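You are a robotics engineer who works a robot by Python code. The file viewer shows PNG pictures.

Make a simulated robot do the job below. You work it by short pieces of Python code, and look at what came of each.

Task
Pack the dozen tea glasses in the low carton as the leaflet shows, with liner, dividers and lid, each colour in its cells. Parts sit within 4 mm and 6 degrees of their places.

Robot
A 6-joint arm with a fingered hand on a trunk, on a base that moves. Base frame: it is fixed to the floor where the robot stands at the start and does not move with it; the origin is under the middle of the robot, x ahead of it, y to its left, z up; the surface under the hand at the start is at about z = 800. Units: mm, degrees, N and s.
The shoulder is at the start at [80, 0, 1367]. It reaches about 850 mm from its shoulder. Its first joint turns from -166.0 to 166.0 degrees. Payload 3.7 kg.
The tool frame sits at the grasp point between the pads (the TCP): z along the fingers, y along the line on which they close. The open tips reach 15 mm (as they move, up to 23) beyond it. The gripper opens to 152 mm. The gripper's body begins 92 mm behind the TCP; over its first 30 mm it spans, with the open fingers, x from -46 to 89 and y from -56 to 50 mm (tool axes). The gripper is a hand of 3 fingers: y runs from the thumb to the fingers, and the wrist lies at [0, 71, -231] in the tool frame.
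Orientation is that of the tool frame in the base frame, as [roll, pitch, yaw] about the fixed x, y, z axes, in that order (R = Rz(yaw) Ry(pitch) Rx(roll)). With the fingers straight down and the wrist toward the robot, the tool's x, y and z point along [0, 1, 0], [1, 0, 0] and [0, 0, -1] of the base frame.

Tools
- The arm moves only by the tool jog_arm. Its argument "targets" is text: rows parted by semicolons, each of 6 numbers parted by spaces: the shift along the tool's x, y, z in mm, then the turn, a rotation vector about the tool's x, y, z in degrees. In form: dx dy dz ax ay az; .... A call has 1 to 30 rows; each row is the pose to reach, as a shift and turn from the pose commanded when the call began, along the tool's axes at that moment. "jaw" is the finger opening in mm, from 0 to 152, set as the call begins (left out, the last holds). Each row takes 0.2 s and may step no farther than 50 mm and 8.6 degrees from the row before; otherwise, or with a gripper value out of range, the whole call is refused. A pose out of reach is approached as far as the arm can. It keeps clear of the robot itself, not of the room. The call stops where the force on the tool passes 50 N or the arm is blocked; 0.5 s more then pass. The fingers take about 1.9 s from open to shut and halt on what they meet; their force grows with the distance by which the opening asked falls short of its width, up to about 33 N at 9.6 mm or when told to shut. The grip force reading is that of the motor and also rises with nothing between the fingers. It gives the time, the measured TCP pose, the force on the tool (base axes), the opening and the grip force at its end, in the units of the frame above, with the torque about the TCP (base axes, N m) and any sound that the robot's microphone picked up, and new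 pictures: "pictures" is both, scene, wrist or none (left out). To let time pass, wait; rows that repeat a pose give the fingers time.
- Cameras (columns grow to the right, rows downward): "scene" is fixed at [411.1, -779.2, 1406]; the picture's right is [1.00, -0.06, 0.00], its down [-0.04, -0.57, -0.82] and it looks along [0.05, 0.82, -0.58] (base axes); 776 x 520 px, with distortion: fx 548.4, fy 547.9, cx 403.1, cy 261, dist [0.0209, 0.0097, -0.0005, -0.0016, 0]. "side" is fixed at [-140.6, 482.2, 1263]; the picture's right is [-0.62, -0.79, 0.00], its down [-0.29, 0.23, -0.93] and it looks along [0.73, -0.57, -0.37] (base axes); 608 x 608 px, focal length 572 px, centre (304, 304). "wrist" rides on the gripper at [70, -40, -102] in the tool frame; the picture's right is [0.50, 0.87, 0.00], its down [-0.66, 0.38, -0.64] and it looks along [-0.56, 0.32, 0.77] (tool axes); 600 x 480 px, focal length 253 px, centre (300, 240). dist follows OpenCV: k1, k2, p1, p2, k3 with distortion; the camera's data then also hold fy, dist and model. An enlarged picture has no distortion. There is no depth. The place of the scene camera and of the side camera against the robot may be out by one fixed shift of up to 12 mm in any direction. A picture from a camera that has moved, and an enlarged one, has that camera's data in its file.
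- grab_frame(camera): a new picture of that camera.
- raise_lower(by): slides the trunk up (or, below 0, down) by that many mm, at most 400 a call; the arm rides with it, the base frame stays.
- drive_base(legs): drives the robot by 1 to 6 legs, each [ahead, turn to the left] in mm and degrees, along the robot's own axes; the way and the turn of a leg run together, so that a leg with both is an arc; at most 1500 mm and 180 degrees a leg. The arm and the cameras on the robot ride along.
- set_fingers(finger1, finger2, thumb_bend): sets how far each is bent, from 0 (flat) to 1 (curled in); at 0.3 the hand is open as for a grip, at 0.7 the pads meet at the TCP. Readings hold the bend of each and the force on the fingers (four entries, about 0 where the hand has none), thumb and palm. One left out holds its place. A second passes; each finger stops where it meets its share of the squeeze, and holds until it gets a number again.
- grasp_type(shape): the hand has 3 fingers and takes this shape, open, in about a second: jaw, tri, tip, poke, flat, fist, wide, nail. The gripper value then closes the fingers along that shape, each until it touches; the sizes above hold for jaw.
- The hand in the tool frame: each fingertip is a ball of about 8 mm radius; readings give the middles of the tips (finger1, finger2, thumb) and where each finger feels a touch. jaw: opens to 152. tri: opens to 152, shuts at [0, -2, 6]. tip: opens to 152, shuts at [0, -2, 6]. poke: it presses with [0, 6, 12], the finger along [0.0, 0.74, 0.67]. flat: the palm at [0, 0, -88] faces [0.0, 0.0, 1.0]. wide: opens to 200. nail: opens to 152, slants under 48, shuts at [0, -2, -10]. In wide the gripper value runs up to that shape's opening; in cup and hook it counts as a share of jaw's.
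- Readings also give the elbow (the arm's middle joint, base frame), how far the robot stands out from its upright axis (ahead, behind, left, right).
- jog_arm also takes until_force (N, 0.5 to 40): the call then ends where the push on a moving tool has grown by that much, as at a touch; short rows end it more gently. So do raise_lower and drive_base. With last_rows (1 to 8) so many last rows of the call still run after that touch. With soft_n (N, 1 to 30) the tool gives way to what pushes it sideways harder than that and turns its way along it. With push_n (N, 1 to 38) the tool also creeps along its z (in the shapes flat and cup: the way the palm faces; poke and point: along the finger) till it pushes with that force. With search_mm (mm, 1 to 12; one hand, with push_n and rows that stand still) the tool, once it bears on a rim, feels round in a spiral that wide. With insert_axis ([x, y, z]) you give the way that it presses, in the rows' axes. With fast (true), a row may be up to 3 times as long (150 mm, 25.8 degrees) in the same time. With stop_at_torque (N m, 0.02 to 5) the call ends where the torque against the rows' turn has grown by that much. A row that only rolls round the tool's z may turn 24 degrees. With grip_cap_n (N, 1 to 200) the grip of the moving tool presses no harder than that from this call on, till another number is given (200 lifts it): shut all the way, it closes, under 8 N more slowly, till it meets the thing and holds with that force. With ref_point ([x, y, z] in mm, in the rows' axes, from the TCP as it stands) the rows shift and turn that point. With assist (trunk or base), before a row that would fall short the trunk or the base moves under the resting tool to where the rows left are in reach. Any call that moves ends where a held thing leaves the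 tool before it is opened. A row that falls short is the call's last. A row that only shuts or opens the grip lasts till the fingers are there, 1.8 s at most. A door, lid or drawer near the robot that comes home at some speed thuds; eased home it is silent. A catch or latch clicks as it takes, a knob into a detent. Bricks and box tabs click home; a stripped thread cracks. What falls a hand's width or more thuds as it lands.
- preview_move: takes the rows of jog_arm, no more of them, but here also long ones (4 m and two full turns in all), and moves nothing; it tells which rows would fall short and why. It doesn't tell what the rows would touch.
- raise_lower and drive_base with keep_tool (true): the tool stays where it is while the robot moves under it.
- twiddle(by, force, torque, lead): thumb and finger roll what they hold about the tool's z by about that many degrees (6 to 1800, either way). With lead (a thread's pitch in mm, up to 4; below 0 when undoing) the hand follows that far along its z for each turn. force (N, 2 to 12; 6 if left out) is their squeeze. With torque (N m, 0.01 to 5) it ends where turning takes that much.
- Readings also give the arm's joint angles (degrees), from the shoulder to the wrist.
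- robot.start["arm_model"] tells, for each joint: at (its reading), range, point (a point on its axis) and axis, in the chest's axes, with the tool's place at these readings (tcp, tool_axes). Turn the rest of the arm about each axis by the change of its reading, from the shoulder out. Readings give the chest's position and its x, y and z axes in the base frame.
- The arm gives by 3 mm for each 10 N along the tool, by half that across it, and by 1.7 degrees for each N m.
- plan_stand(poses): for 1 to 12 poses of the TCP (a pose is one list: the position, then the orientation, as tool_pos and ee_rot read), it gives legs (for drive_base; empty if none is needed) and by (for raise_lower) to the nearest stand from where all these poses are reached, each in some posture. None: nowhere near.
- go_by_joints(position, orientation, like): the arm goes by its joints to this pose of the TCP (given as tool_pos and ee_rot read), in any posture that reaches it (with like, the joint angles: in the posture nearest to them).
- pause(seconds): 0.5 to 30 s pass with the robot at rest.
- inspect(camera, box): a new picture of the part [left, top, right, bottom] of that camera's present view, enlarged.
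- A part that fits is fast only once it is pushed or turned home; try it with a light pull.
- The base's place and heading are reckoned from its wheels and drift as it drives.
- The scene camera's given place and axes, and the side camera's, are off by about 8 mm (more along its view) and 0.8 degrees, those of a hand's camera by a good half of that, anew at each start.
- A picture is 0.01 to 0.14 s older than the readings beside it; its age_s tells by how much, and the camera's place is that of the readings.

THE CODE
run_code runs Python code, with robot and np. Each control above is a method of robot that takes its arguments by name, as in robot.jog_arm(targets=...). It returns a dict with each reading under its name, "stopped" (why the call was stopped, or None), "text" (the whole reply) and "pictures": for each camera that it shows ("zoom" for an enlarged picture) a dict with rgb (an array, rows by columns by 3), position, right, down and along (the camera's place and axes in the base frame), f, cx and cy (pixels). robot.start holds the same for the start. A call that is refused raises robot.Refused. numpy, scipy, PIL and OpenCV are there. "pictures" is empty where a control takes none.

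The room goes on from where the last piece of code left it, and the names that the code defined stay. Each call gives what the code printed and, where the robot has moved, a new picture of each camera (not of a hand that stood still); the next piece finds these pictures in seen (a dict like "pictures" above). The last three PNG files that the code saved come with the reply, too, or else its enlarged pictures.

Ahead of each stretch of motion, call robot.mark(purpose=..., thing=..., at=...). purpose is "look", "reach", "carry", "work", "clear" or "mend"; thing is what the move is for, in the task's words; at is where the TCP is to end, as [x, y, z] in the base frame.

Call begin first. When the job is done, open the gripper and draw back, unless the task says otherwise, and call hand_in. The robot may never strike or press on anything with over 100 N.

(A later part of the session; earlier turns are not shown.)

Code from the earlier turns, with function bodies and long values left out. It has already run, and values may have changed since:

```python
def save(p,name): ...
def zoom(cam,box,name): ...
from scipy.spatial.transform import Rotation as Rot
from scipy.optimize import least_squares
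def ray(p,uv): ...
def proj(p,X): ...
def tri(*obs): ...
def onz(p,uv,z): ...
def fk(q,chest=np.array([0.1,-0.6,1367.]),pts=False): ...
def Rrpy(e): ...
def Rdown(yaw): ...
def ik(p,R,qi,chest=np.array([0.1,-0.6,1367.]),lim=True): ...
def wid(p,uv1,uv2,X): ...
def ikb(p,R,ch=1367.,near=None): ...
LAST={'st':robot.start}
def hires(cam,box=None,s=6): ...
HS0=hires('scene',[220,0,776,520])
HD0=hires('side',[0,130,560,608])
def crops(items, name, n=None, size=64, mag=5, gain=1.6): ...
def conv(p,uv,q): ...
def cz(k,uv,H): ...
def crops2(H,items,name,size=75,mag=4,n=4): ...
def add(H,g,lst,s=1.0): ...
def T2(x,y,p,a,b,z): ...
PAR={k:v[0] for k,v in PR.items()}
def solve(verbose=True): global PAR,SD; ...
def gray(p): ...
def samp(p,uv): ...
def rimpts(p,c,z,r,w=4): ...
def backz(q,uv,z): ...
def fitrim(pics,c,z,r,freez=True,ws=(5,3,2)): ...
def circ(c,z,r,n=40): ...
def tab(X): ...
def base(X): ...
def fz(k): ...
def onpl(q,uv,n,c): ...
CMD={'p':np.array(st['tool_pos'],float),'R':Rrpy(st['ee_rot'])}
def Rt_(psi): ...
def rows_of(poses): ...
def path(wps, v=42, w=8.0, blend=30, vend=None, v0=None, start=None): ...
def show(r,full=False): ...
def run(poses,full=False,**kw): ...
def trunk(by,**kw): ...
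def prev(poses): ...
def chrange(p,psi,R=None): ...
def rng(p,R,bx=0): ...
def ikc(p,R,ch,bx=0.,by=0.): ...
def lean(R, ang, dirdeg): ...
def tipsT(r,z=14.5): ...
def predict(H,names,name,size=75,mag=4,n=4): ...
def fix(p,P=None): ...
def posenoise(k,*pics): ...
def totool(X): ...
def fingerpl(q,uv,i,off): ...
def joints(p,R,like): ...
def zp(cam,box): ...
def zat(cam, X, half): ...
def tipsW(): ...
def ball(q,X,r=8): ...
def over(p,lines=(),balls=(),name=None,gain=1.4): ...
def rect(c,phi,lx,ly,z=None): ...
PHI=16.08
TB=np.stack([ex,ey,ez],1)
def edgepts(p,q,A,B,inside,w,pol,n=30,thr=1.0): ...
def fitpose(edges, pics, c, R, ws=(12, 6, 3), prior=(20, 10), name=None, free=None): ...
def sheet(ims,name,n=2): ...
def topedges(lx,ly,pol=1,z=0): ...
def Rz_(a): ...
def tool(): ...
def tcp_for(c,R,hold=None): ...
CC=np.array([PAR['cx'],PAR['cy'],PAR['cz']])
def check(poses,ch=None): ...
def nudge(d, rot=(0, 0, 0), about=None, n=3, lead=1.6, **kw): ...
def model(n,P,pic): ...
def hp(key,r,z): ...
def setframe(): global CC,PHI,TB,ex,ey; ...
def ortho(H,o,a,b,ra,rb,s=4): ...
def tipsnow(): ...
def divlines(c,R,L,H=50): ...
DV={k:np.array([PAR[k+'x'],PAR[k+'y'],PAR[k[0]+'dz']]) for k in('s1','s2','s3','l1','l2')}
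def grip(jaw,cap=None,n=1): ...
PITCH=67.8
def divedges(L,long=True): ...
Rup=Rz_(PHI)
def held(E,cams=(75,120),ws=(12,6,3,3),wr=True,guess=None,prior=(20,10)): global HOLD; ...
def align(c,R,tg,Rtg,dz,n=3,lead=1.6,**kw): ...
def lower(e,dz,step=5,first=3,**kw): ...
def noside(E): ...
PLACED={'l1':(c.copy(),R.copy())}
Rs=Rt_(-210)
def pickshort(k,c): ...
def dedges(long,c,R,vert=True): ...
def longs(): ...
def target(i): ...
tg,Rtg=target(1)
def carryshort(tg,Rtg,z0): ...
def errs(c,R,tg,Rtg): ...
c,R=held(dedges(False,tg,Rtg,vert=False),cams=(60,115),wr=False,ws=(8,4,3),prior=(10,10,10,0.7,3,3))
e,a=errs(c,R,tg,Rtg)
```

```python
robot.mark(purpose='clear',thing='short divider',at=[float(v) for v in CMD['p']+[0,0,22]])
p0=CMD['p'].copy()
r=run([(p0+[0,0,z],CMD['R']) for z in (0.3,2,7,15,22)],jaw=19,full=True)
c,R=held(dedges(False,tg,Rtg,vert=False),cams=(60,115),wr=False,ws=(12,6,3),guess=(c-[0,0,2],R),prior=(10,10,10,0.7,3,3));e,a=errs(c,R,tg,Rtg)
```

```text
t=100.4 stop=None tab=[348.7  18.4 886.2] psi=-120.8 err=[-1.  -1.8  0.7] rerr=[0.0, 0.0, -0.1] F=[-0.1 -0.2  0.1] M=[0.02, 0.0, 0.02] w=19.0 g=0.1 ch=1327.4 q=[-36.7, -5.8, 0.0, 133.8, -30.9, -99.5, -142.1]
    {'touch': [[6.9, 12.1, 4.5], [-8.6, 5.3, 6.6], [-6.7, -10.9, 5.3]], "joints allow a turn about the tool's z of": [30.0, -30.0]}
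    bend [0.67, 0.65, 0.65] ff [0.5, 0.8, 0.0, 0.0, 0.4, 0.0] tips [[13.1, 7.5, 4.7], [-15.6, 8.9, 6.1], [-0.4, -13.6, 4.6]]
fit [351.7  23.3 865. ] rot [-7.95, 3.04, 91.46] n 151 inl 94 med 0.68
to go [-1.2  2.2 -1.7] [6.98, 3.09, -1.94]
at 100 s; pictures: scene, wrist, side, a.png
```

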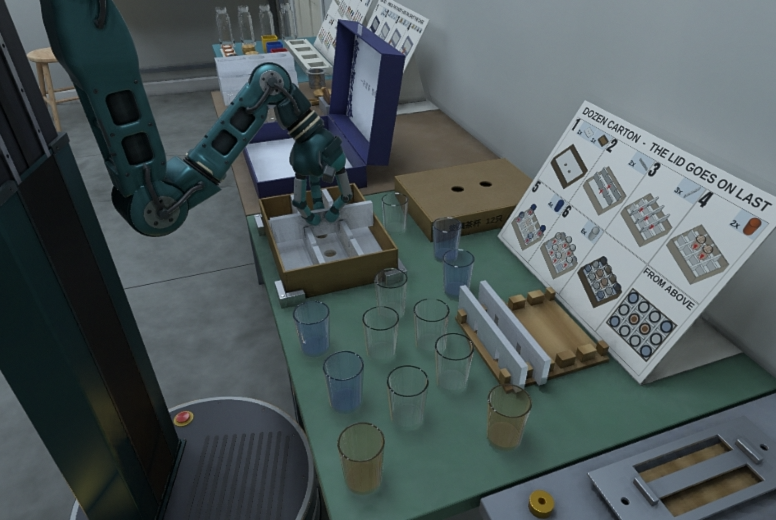

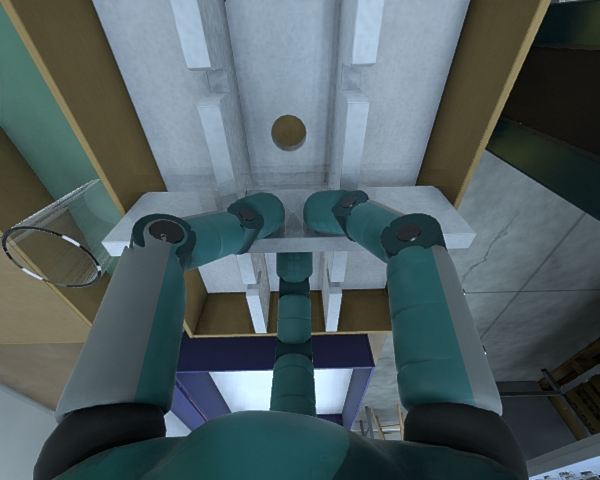

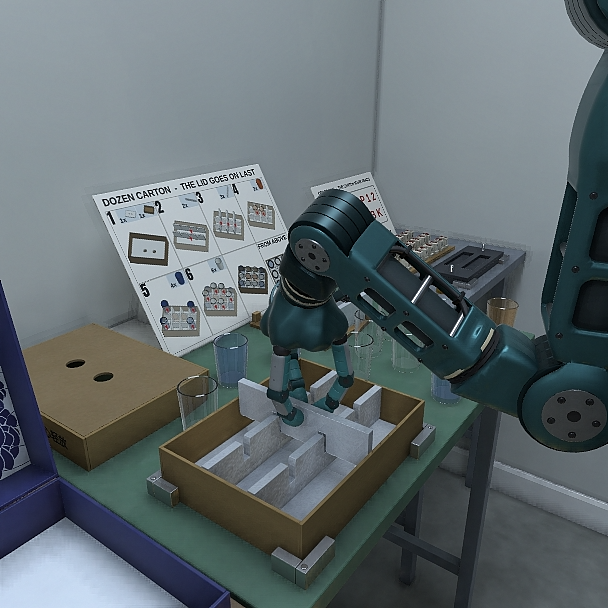

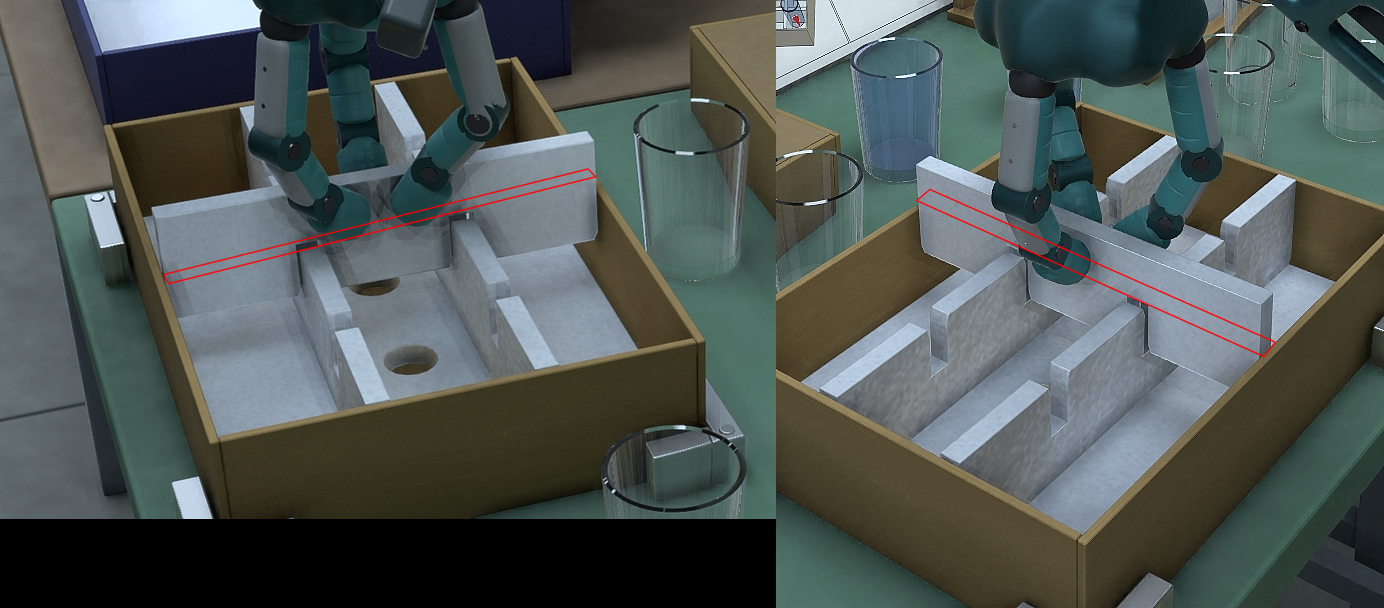

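```python
robot.mark(purpose='mend',thing='short divider',at=[float(v) for v in CMD['p']-[0,0,21]])
r=lower([0.3,0.9],21,step=3.5,first=1.5,until_force=3.5,jaw=11,full=True)
c,R=held(dedges(False,tg,Rtg,vert=False),cams=(60,115),wr=False,ws=(12,6,3),guess=(tg+[0,0,r['tool_pos'][2]-860],Rtg),prior=(10,10,10,0.7,3,3));e,a=errs(c,R,tg,Rtg)
```

```text
t=102.1 stop=None tab=[348.2  21.3 866.4] psi=-120.8 err=[-1.8  0.3  1.9] rerr=[-0.09, 0.05, -0.1] F=[-0.4 -0.4  0.3] M=[0.01, 0.04, -0.01] w=15.8 g=8.0 ch=1327.4 q=[-37.1, -7.3, 0.0, 130.6, -30.8, -95.8, -139.4]
    {'touch': [[5.0, 8.3, 7.0], [-8.9, 5.9, 5.4], [-5.1, -8.0, 4.2]], "joints allow a turn about the tool's z of": [30.0, -30.0]}
    bend [0.7, 0.66, 0.67] ff [4.5, 7.2, 0.0, 0.1, 3.1, 0.1] tips [[9.4, 5.7, 4.6], [-13.8, 8.1, 5.8], [0.2, -11.0, 4.2]]
fit [351.6  27.6 871.4] rot [-1.18, 1.58, 88.66] n 314 inl 297 med 0.26
to go [-1.1 -2.1 -8.1] [1.76, -0.27, 1.0]
at 102 s; pictures: scene, wrist, side, a.png
```

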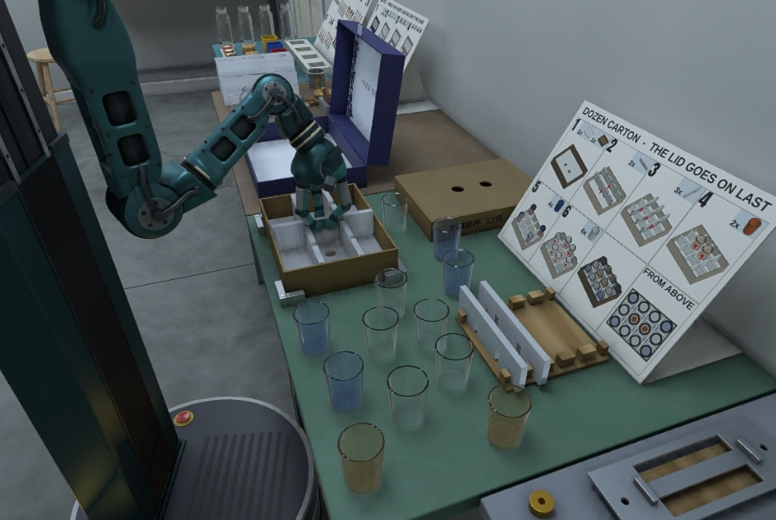

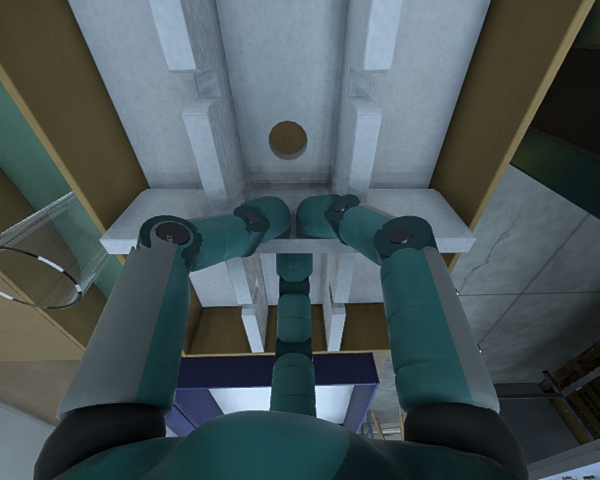

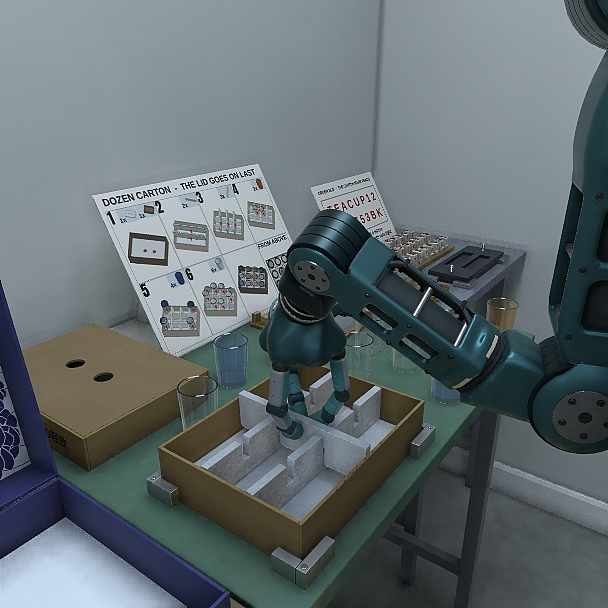

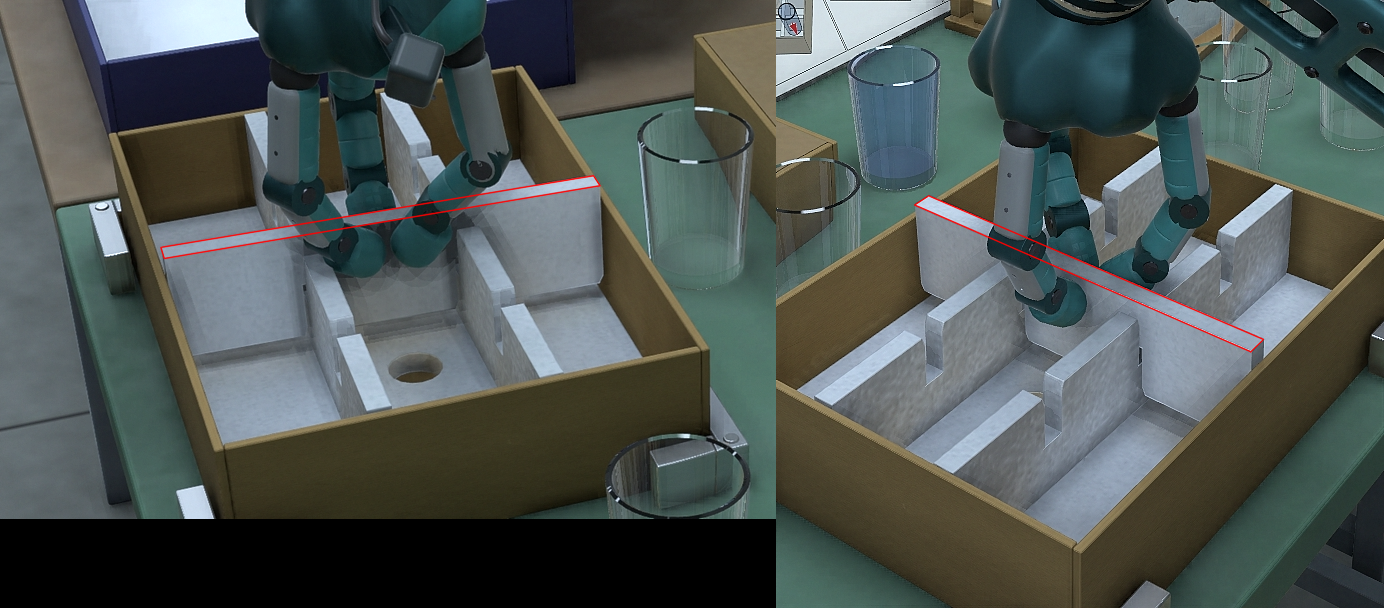

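```python
r=nudge([0,-2.0,-3.0],rot=(0,0,1.0),about=c,n=2,until_force=3.5)
robot.mark(purpose='clear',thing='short divider',at=[float(v) for v in CMD['p']+[0,0,30]])
r=show(robot.set_fingers(finger2=0.59),True)
c,R=held(dedges(False,tg,Rtg,vert=False),cams=(60,115),wr=False,ws=(12,6,3),guess=(tg+[0,0,1.5],Rtg),prior=(10,10,10,0.7,3,3));e,a=errs(c,R,tg,Rtg)
```

```text
t=102.8 stop=None tab=[349.7  19.2 864.1] psi=-119.9 err=[-0.4  0.2  2.6] rerr=[0.27, 0.07, -0.2] F=[-1.3  1.2  0.6] M=[0.03, -0.02, 0.03] w=15.9 g=8.5 ch=1327.4 q=[-36.1, -7.7, 0.0, 130.1, -29.6, -94.2, -140.1]
    {'touch': [[4.7, 8.1, 7.4], [-8.9, 5.2, 5.0], [-4.8, -8.9, 3.6]], "joints allow a turn about the tool's z of": [30.0, -30.0]}
t=104.0 stop=None tab=[350.6  18.7 862.7] psi=-119.9 err=[ 0.5 -0.4  1.2] rerr=[0.22, -0.01, -0.2] F=[-0.5 -0.9  0.5] M=[0.02, 0.0, -0.01] w=0.0 g=0.1 ch=1327.4 q=[-36.1, -7.8, 0.0, 130.1, -29.7, -94.1, -140.1]
    {'mean force': [-0.22, -0.48, 0.23]}
    bend [0.71, 0.6, 0.67] ff [0.0, 0.0, 0.0, 0.1, 0.1, 0.0] tips [[6.7, 4.2, 3.0], [-24.0, 14.0, 4.8], [-0.4, -9.8, 2.7]]
fit [352.6  28.9 867.7] rot [-3.63, 3.54, 89.84] n 318 inl 301 med 0.25
to go [-2.1 -3.4 -4.4] [4.56, 0.04, -0.23]
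at 104 s; pictures: scene, wrist, side, a.png
```

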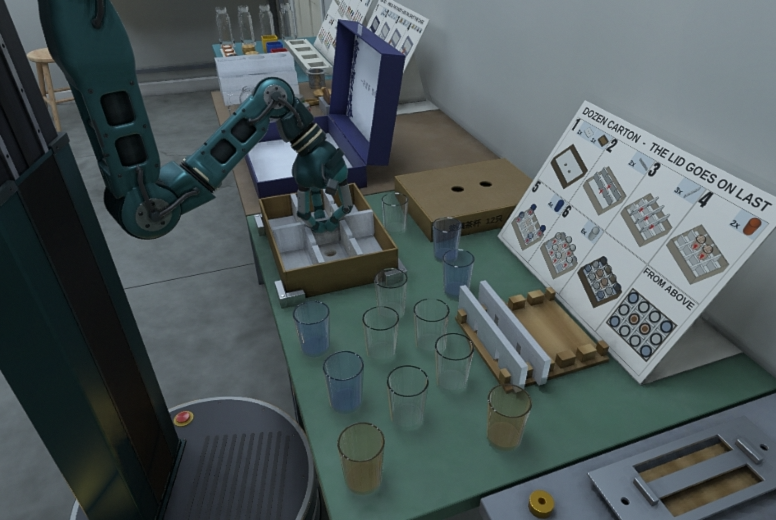

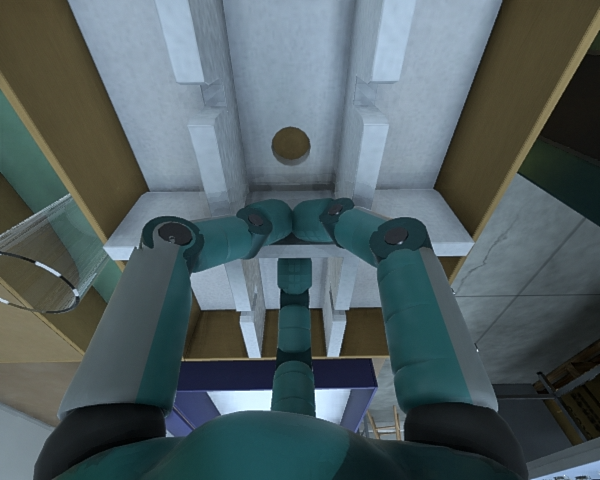

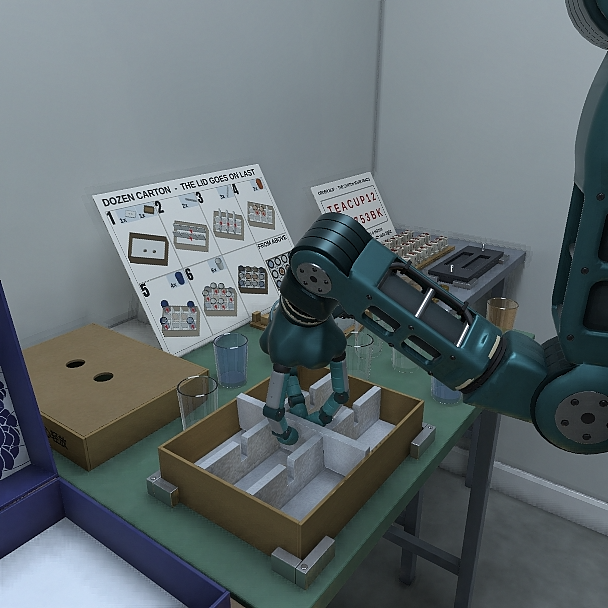

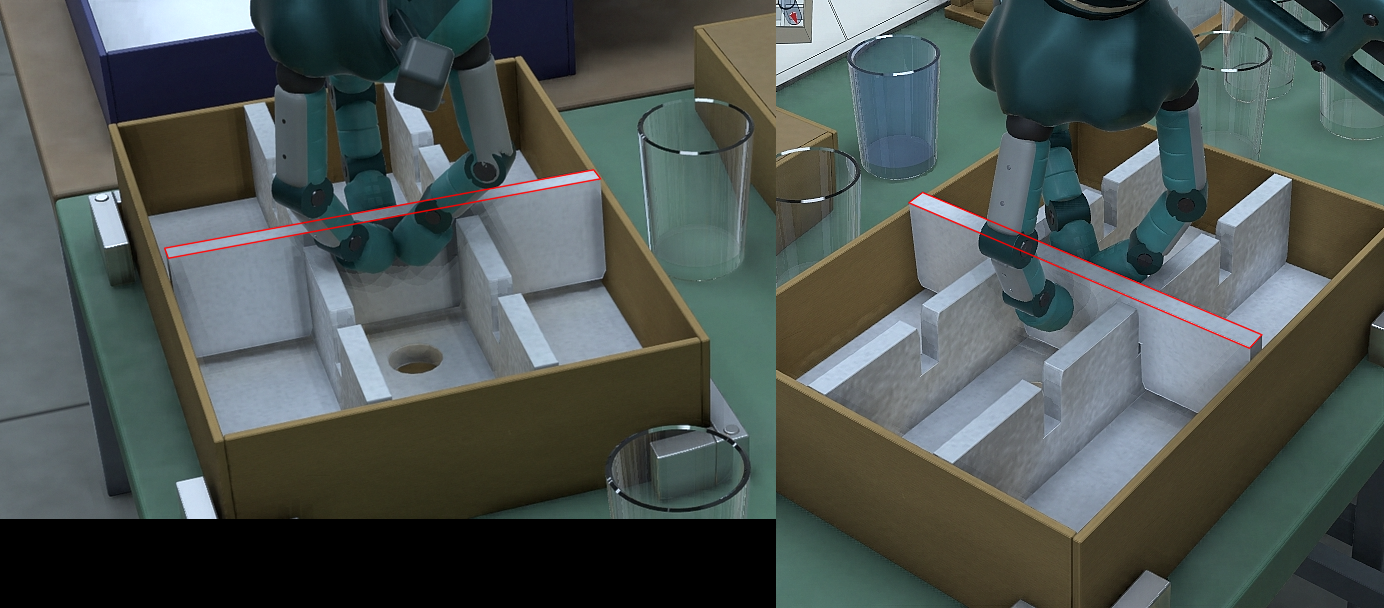

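```python
robot.mark(purpose='work',thing='short divider',at=[float(v) for v in CMD['p']+base([0,12,8])])
p0=CMD['p'].copy()
r=run([(p0+base(d),CMD['R']) for d in ([0,-2,2],[0,-2.5,10],[0,1,19],[0,8,22],[0,11.5,22])],full=True);print(tab(tipsW()))
c,R=held(dedges(False,tg,Rtg,vert=False),cams=(60,115),wr=False,ws=(12,6,3),guess=(c-[0,0,2],Rtg),prior=(10,10,10,0.7,3,3));e,a=errs(c,R,tg,Rtg)
w2,l2_=PAR['cw']/2,PAR['cl']/2
def cartedges():
    a,b=w2-0.2,l2_-0.2
    return [((-a,-b,-.2),(-a,b,-.2),(1,0,0),1,('scene',)),((a,-b,-.2),(a,b,-.2),(-1,0,0),0,('scene','side')),((-a,b,-.2),(a,b,-.2),(0,-1,0),1,('scene',)),((-a,-b,-.2),(a,-b,-.2),(0,1,0),0,('side',)),
     ((a,-b,-3),(a,-b,-35),(-1,0,0),0,('scene',)),((a,b,-3),(a,b,-35),(-1,0,0),0,('side',)),((-a,-b,-3),(-a,-b,-35),(1,0,0),0,('side',))]
ECAR=cartedges()
ref=fitpose(ECAR,[HS0,HD0],CC,Rup,ws=(4,3),prior=(5,5,0.05,0.02,0.02,2))
def carton(name=None):
    global CAR
    cc,RR=fitpose(ECAR,[zat('scene',CC-[0,0,20],68),zat('side',CC-[0,0,20],160)],*CAR,ws=(6,3,2),prior=(5,5,0.05,0.02,0.02,2),name=name)
    CAR=(cc,RR);return cc-(ref[0]-CC),RR@ref[1].T@Rup
CAR=ref
cc,RR=carton('b.png');print(tab(cc))
XS=longs();print(np.array(XS)[:,:,:2])
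```

```text
t=105.3 stop=None tab=[350.5  30.8 884.4] psi=-120.0 err=[0.4 0.2 0.9] rerr=[0.17, -0.1, -0.3] F=[-0.1  0.3  1.2] M=[-0.02, -0.01, 0.0] w=0.0 g=0.0 ch=1327.4 q=[-38.7, -5.2, 0.0, 132.7, -31.3, -99.6, -140.9]
    {"joints allow a turn about the tool's z of": [30.0, -30.0]}
    bend [0.72, 0.59, 0.67] ff [0.0, 0.0, 0.0, 0.0, 0.0, 0.0] tips [[6.6, 4.1, 2.2], [-24.7, 14.4, 5.4], [-0.4, -9.8, 2.7]]
[[343.6  27.1 882.3]
 [350.3  59.3 878.8]
 [359.1  26.2 881.6]]
fit [352.6  27.9 863.2] rot [-0.3, 0.2, 89.88] n 320 inl 277 med 0.23
to go [-2.1 -2.3  0.1] [0.32, 0.07, -0.22]
fit [350.6  26.  863.4] rot [-0.02, -0.07, -0.02] n 240 inl 208 med 0.22
fit [351.8  26.5 862.2] rot [0.63, -0.07, 0.05] n 223 inl 203 med 0.29
[352.   26.2 861.6]
fit [385.6  28.3 863.7] rot [0.36, 0.87, -0.25] n 476 inl 421 med 0.42
fit [317.9  27.5 863.4] rot [0.02, 1.4, -0.51] n 583 inl 532 med 0.24
[[[317.3 -40.3]
  [385.3 -39.5]]

 [[317.9  27.5]
  [385.6  28.3]]

 [[318.5  95.3]
  [385.9  96.1]]]
at 105 s; pictures: scene, wrist, side, a.png, b.png
```

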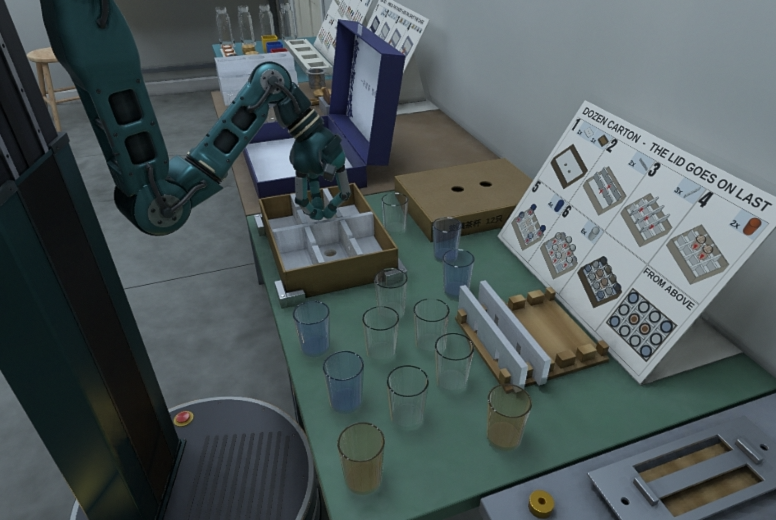

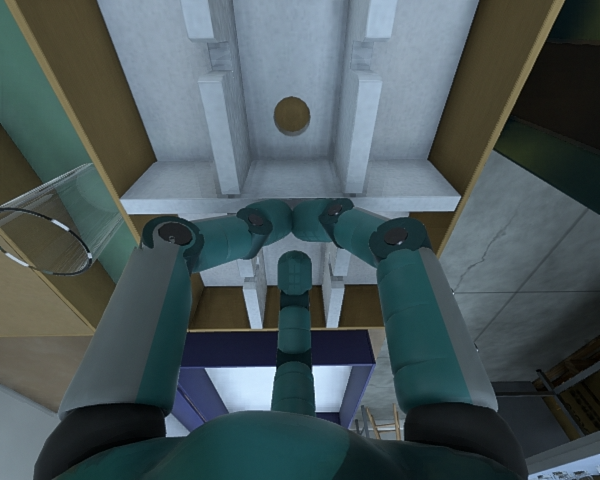

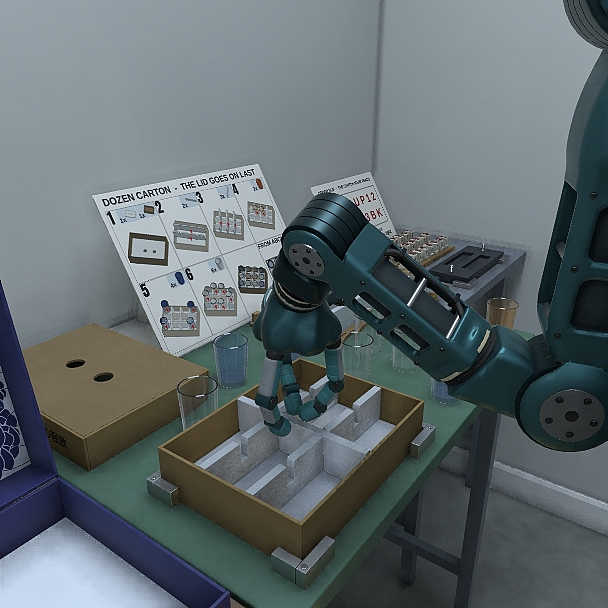

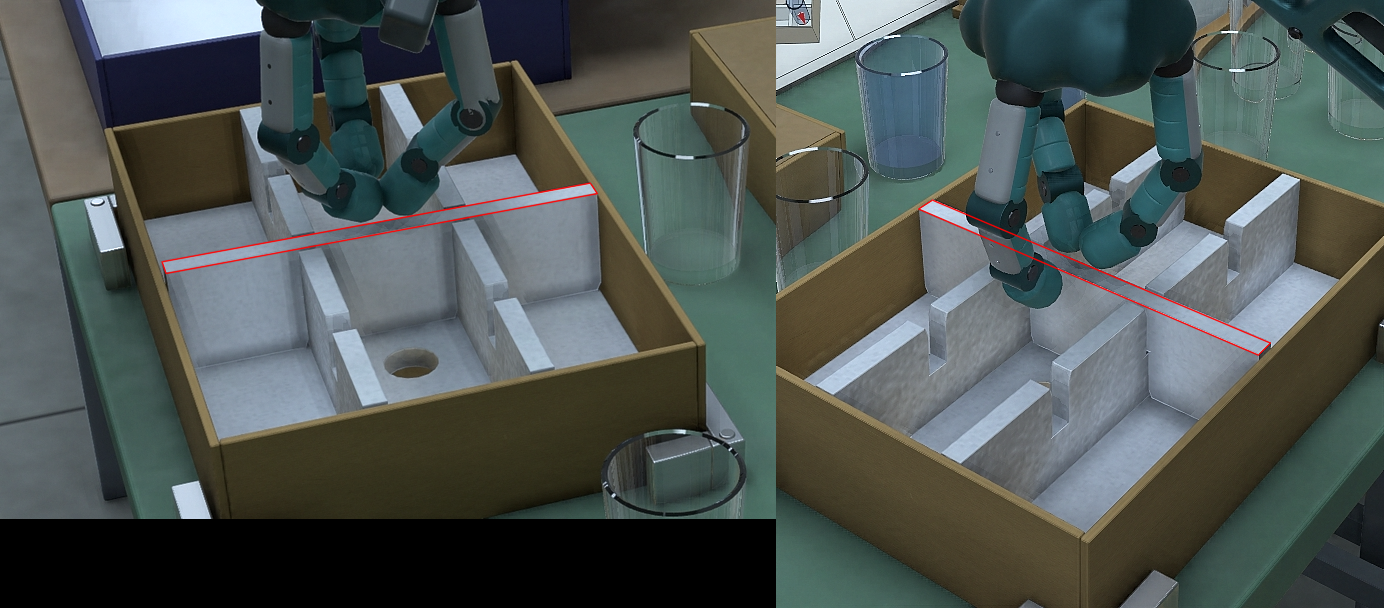

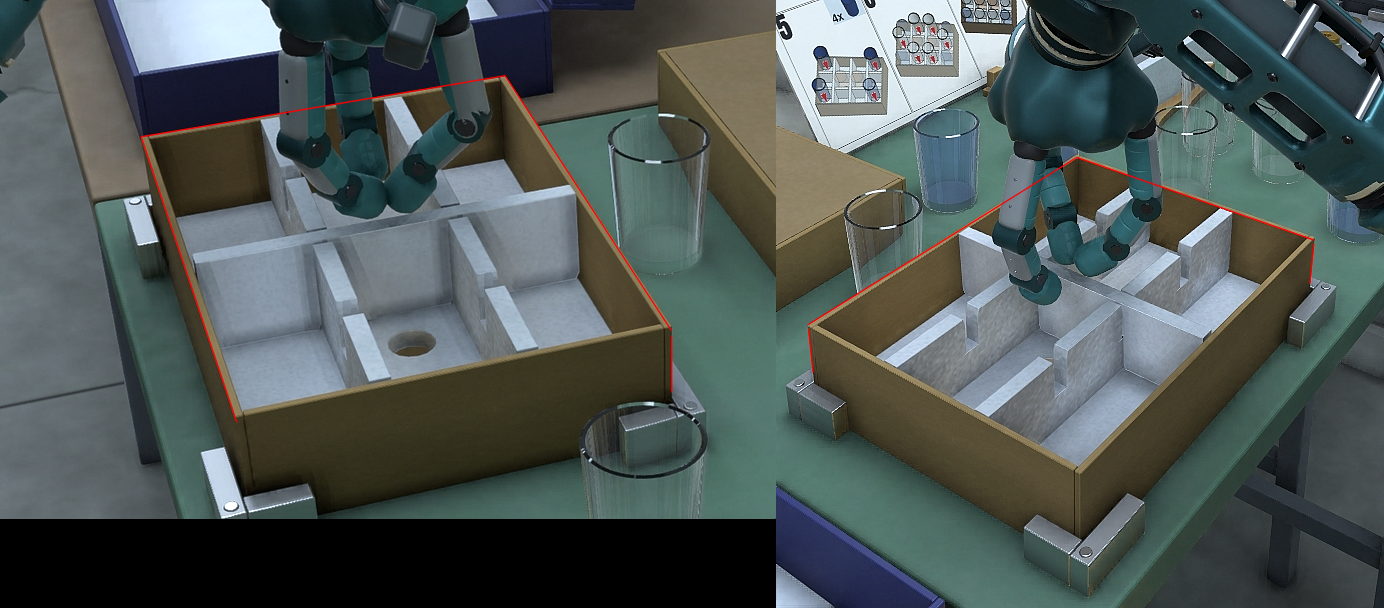

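```python
PLACED['s3']=(c.copy(),R.copy())
ps2_=DV['s2']+base([-4.8,0,0.7]);rg=rng(tab(ps2_),Rs);print(rg)
ch=LAST['st']['chest position'][2];drop=max(0,ch-rg[1])
robot.mark(purpose='reach',thing='short divider',at=[float(v) for v in ps2_])
p0=CMD['p'].copy()
ps=path([(p0+base([5,-15,22]),Rt_(-124)),(base([470,-190,925]),Rt_(-172)),(ps2_+base([-4,8,drop+36]),Rt_(-208)),(ps2_+[0,0,drop+22],Rs)],v=44,w=8,blend=22,v0=10,vend=8)
if check(ps):
    r=run(ps,jaw=30,full=True)
    if drop: r=trunk(-drop)
    pics=[zat('scene',DV['s2']-[0,0,10],62),zat('side',DV['s2']-[0,0,10],70),zp('wrist',[60,0,510,360])]
    c,R=fitpose(dedges(False,DV['s2'],Rup),pics,DV['s2'],Rup,ws=(6,4,3),name='a.png',prior=(5,5,1,1,2,2));print(tab(tipsW()))
```

```text
(1139, 1304, -83)
rows 14 bad [] jump [] [[134, -102, -142, 984], [131, -105, -142, 987], [122, -105, -139, 998], [109, -106, -133, 1018], [92, -105, -122, 1047], [70, -102, -107, 1092], [45, -97, -92, 1146]] [36, -94, -88, 1162]
t=108.7 stop=None tab=[ 543.2 -334.9  903. ] psi=149.9 err=[-3.4 -2.1 -0.4] rerr=[0.22, -0.01, -0.14] F=[ 0.2  0.7 -0.3] M=[-0.0, 0.02, -0.01] w=31.1 g=0.1 ch=1327.4 q=[10.5, 54.7, 0.0, 37.6, -39.9, -94.1, -88.7]
    {"joints allow a turn about the tool's z of": [10.0, -80.0]}
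    bend [0.62, 0.62, 0.62] ff [0.1, 0.0, 0.0, 0.0, 0.0, 0.0] tips [[20.3, 12.0, 6.7], [-20.2, 11.9, 6.3], [-0.6, -23.7, 6.6]]
t=109.7 stop=None tab=[ 544.5 -333.   880.4] psi=150.0 err=[-2.1 -0.2  0.4] rerr=[0.17, -0.1, -0.04] F=[0.3 0.7 0.3] M=[0.01, -0.02, -0.02] w=31.1 g=0.2 ch=1303.2 q=[10.4, 54.9, 0.0, 37.4, -39.9, -94.1, -88.7]
fit [ 551.8 -332.1  856.8] rot [-0.35, -1.44, -0.37] n 546 inl 396 med 0.46
[[ 532.9 -312.4  873.7]
 [ 567.9 -332.8  874.1]
 [ 533.2 -353.8  873.7]]
at 110 s; pictures: scene, wrist, side, a.png
```

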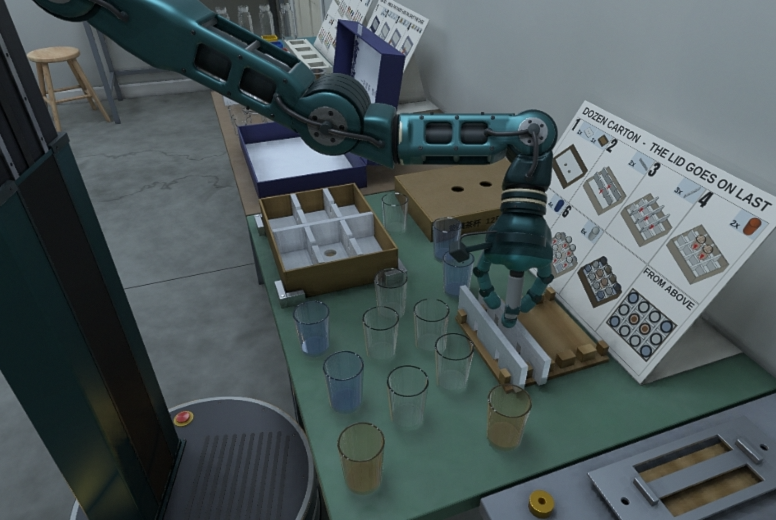

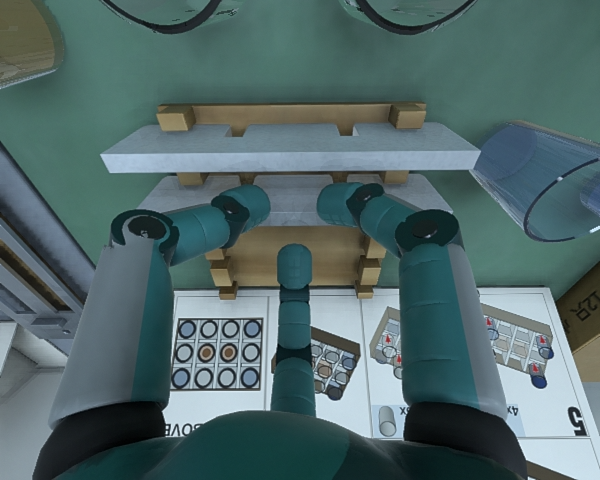

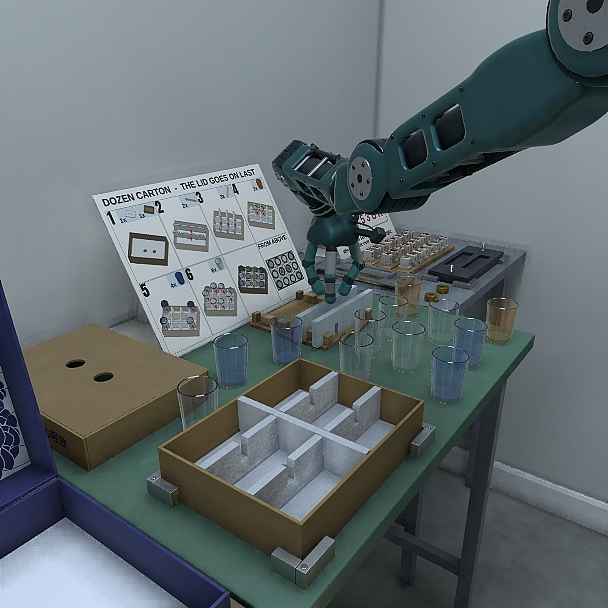

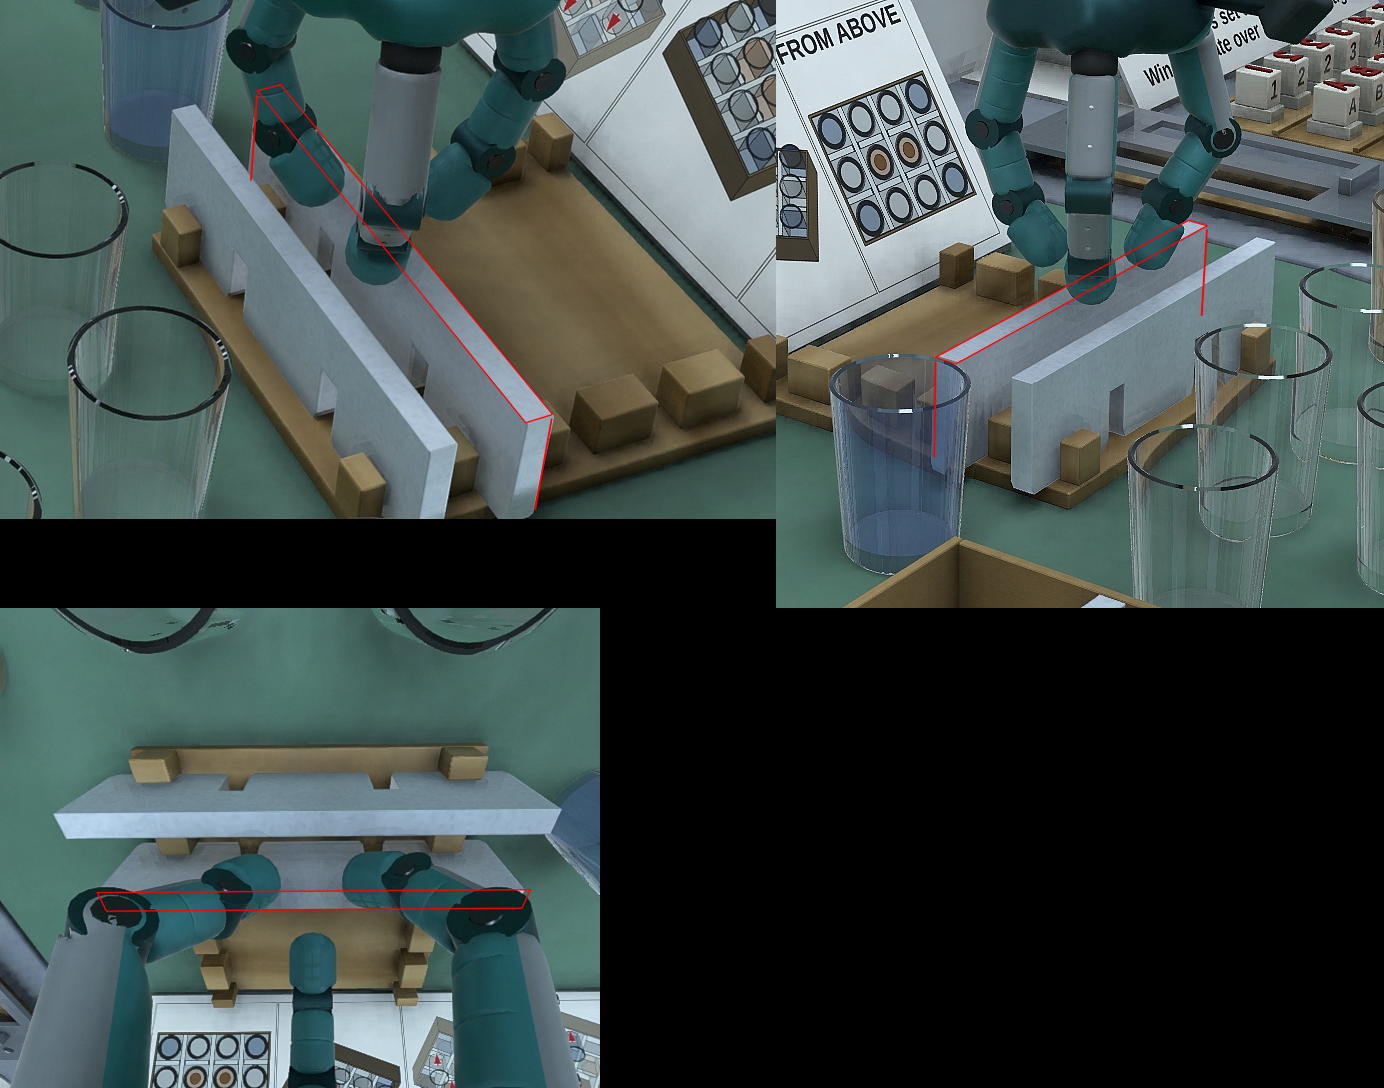

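```python
import inspect as _i
def fitpose(edges,pics,c,R,ws=(12,6,3),prior=(20,10),name=None,quiet=False):
    c0,R0_=np.array(c,float),R.copy();Q=[fix(p) for p in pics]
    sg=np.array(prior if len(prior)==6 else [prior[0]]*3+[prior[1]]*3,float);fr=sg>0;x=np.zeros(fr.sum())
    def pose(y):
        x=np.zeros(6);x[fr]=y;return c0+TB@x[:3],Rot.from_rotvec(TB@np.radians(x[3:])).as_matrix()@R0_
    for w in ws:
        c,R=pose(x);M=[]
        for ip,(p,q) in enumerate(zip(pics,Q)):
            for e in edges:
                if len(e)>4 and p['cam'] not in e[4]: continue
                A,B,ins=[np.array(v,float) for v in e[:3]]
                u=edgepts(p,q,c+R@A,c+R@B,R@ins,w,e[3])
                if len(u):
                    d=((u[:,0]-q['cx'])/q['f'])[:,None]*q['right']+((u[:,1]-q['cy'])/q['f'])[:,None]*q['down']+q['along']
                    M.append((ip,A,B,d/np.linalg.norm(d,axis=1)[:,None],u))
        def f(x):
            c,R=pose(x);r=[]
            for ip,A,B,d,u in M:
                q=Q[ip];n=np.cross(c+R@A-q['position'],c+R@B-q['position']);n/=np.linalg.norm(n)
                r.append(d@n*q['f']*(0.5 if pics[ip]['cam']=='wrist' else 1))
            return np.r_[np.concatenate(r),x/sg[fr]]
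        s=least_squares(f,x,loss='cauchy',f_scale=max(0.6,w/6));x=s.x
    c,R=pose(x);r=s.fun[:-len(x)]
    M_=TB.T@R;yaw=np.degrees(np.arctan2(M_[1,0],M_[0,0]));tl=np.degrees(M_[:2,2])
    if not quiet: print('fit',tab(c),'yaw',round(yaw,2),'top leans',np.round(tl,2).tolist(),'n',len(r),'inl',int((np.abs(r)<1).sum()),'med',np.median(np.abs(r)).round(2))
    if name: sheet([over(p,[np.array([c+R@np.array(e[0],float),c+R@np.array(e[1],float)]) for e in edges if len(e)<5 or p['cam'] in e[4]]) for p in pics],name)
    return c,R
ref=fitpose(ECAR,[HS0,HD0],CC,Rup,ws=(4,3),prior=(5,5,0,0,0,2));CAR=ref
def carton(name=None):
    global CAR
    cc,RR=fitpose(ECAR,[zat('scene',CC-[0,0,20],68),zat('side',CC-[0,0,20],160)],*CAR,ws=(6,3,2),prior=(5,5,0,0,0,2),name=name)
    CAR=(cc,RR);return cc-(ref[0]-CC),RR@ref[1].T@Rup
def longs():
    pics=[zat('scene',CC,62),zat('side',CC,130)]
    for k in('l1','l2'):
        c_,R_=PLACED[k];yaw=np.degrees(np.arctan2(R_[1,0],R_[0,0]))
        PLACED[k]=fitpose(dedges(True,c_,R_,vert=False),pics,c_*[1,1,0]+[0,0,863.3],Rz_(yaw),ws=(5,3,3),prior=(5,5,0,0,0,3))
    return [[tab(PLACED[k][0]+PLACED[k][1]@[0,s*PITCH,0]) for k in('l2','l1')] for s in(-1,0,1)]
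cc,RR=carton();print('carton',tab(cc));XS=longs();print(np.array(XS)[:,:,:2])
def target(i):
    a,b=np.array(XS[i]);m=(a+b)/2;m[0]=np.clip(m[0],tab(cc)[0]-0.8,tab(cc)[0]+0.8)
    return base([m[0],m[1],863.3]),Rz_(PHI+90+np.degrees(np.arctan2(b[1]-a[1],b[0]-a[0]))*0.5)
tg,Rtg=target(2);print(tab(tg))
def pickshort(c):
    tp_,tR=tool();d=tab(c-tp_)+[-4.6,0,1.8];p0=CMD['p'].copy();print(d)
    r=run([(p0+base([d[0]*min(1,f*2),d[1]*min(1,f*2),d[2]*f]),CMD['R']) for f in (0.22,0.52,0.78,0.94,1)])
    r=grip(10,8,n=2);print(tab(tipsW()));return r
r=pickshort(DV['s2'])
ff=r['finger forces']
if min(ff[0],ff[1],ff[4])>1.5:
    robot.mark(purpose='carry',thing='short divider',at=[float(v) for v in tg])
    r=trunk(82);show(r,True)
    c,R=held(dedges(False,DV['s2'],Rup),cams=(70,75),guess=(DV['s2']+[0,0,82],Rup),ws=(10,5,3,3),wr=False)
```

```text
fit [351.2  25.5 862.8] yaw -0.17 top leans [0.0, 0.0] n 240 inl 149 med 0.75
fit [351.9  26.7 862.8] yaw -0.01 top leans [0.0, 0.0] n 239 inl 215 med 0.39
carton [351.6  26.9 862.8]
fit [385.8  27.4 863.3] yaw -0.45 top leans [0.0, 0.0] n 600 inl 583 med 0.23
fit [317.9  27.5 863.3] yaw -0.57 top leans [0.0, 0.0] n 600 inl 574 med 0.22
[[[317.3 -40.3]
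  [385.3 -40.4]]

 [[317.9  27.5]
  [385.8  27.4]]

 [[318.6  95.3]
  [386.3  95.2]]]
[352.4  95.2 863.3]
[  2.3   0.2 -21.3]
t=110.8 stop=None tab=[ 547.4 -333.5  857.6] psi=150.0 err=[-1.5 -0.9 -1. ] rerr=[0.22, -0.01, -0.04] F=[-0.4 -0.5  0.4] M=[0.0, 0.01, 0.04] w=31.1 g=0.1 ch=1303.2 q=[10.3, 58.0, 0.0, 25.6, -39.8, -87.6, -83.2]
    {"joints allow a turn about the tool's z of": [0.0, -80.0]}
t=112.3 stop=None tab=[ 547.5 -333.7  857.8] psi=150.0 err=[-1.4 -1.  -0.8] rerr=[0.22, -0.01, -0.04] F=[ 0.5 -0.9 -0.9] M=[0.03, 0.02, 0.01] w=14.9 g=8.1 ch=1303.2 q=[10.3, 58.0, 0.0, 25.8, -39.8, -87.7, -83.2]
    {'mean force': [0.11, -0.08, -0.09], 'touch': [[4.3, 7.7, 4.2], [-9.5, 5.4, 5.5], [-4.4, -8.4, 5.3]], "joints allow a turn about the tool's z of": [0.0, -80.0]}
    bend [0.7, 0.66, 0.67] ff [3.9, 7.1, 0.0, 0.0, 3.1, 0.1] tips [[9.0, 4.7, 4.1], [-13.8, 7.7, 5.4], [0.2, -11.0, 4.3]]
[[ 542.1 -325.1  853.7]
 [ 563.3 -333.9  852.4]
 [ 541.8 -343.1  853.5]]
t=113.9 stop=None tab=[ 547.8 -333.8  938.8] psi=150.0 err=[-1.1 -1.1 -1.8] rerr=[0.22, -0.01, -0.04] F=[-0.4  0.6  0.9] M=[0.02, -0.03, -0.01] w=14.4 g=8.0 ch=1384.8 q=[10.3, 58.3, 0.0, 24.9, -39.8, -87.2, -82.8]
    {'touch': [[3.0, 7.9, 5.7], [-9.7, 5.4, 4.7], [-5.2, -7.2, 5.0]]}
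t=113.9 stop=None tab=[ 547.8 -333.8  938.8] psi=150.0 err=[-1.1 -1.1 -1.8] rerr=[0.22, -0.01, -0.04] F=[-0.4  0.6  0.9] M=[0.02, -0.03, -0.01] w=14.4 g=8.0 ch=1384.8 q=[10.3, 58.3, 0.0, 24.9, -39.8, -87.2, -82.8]
    {'touch': [[3.0, 7.9, 5.7], [-9.7, 5.4, 4.7], [-5.2, -7.2, 5.0]]}
    bend [0.7, 0.66, 0.67] ff [4.4, 7.7, 0.0, 0.1, 3.2, 0.1] tips [[9.0, 4.7, 4.1], [-15.2, 8.8, 5.9], [-0.1, -9.5, 4.4]]
fit [ 553.2 -332.8  939. ] yaw -0.4 top leans [4.74, -0.0] n 507 inl 409 med 0.27
at 114 s; pictures: scene, wrist, side, a.png
```

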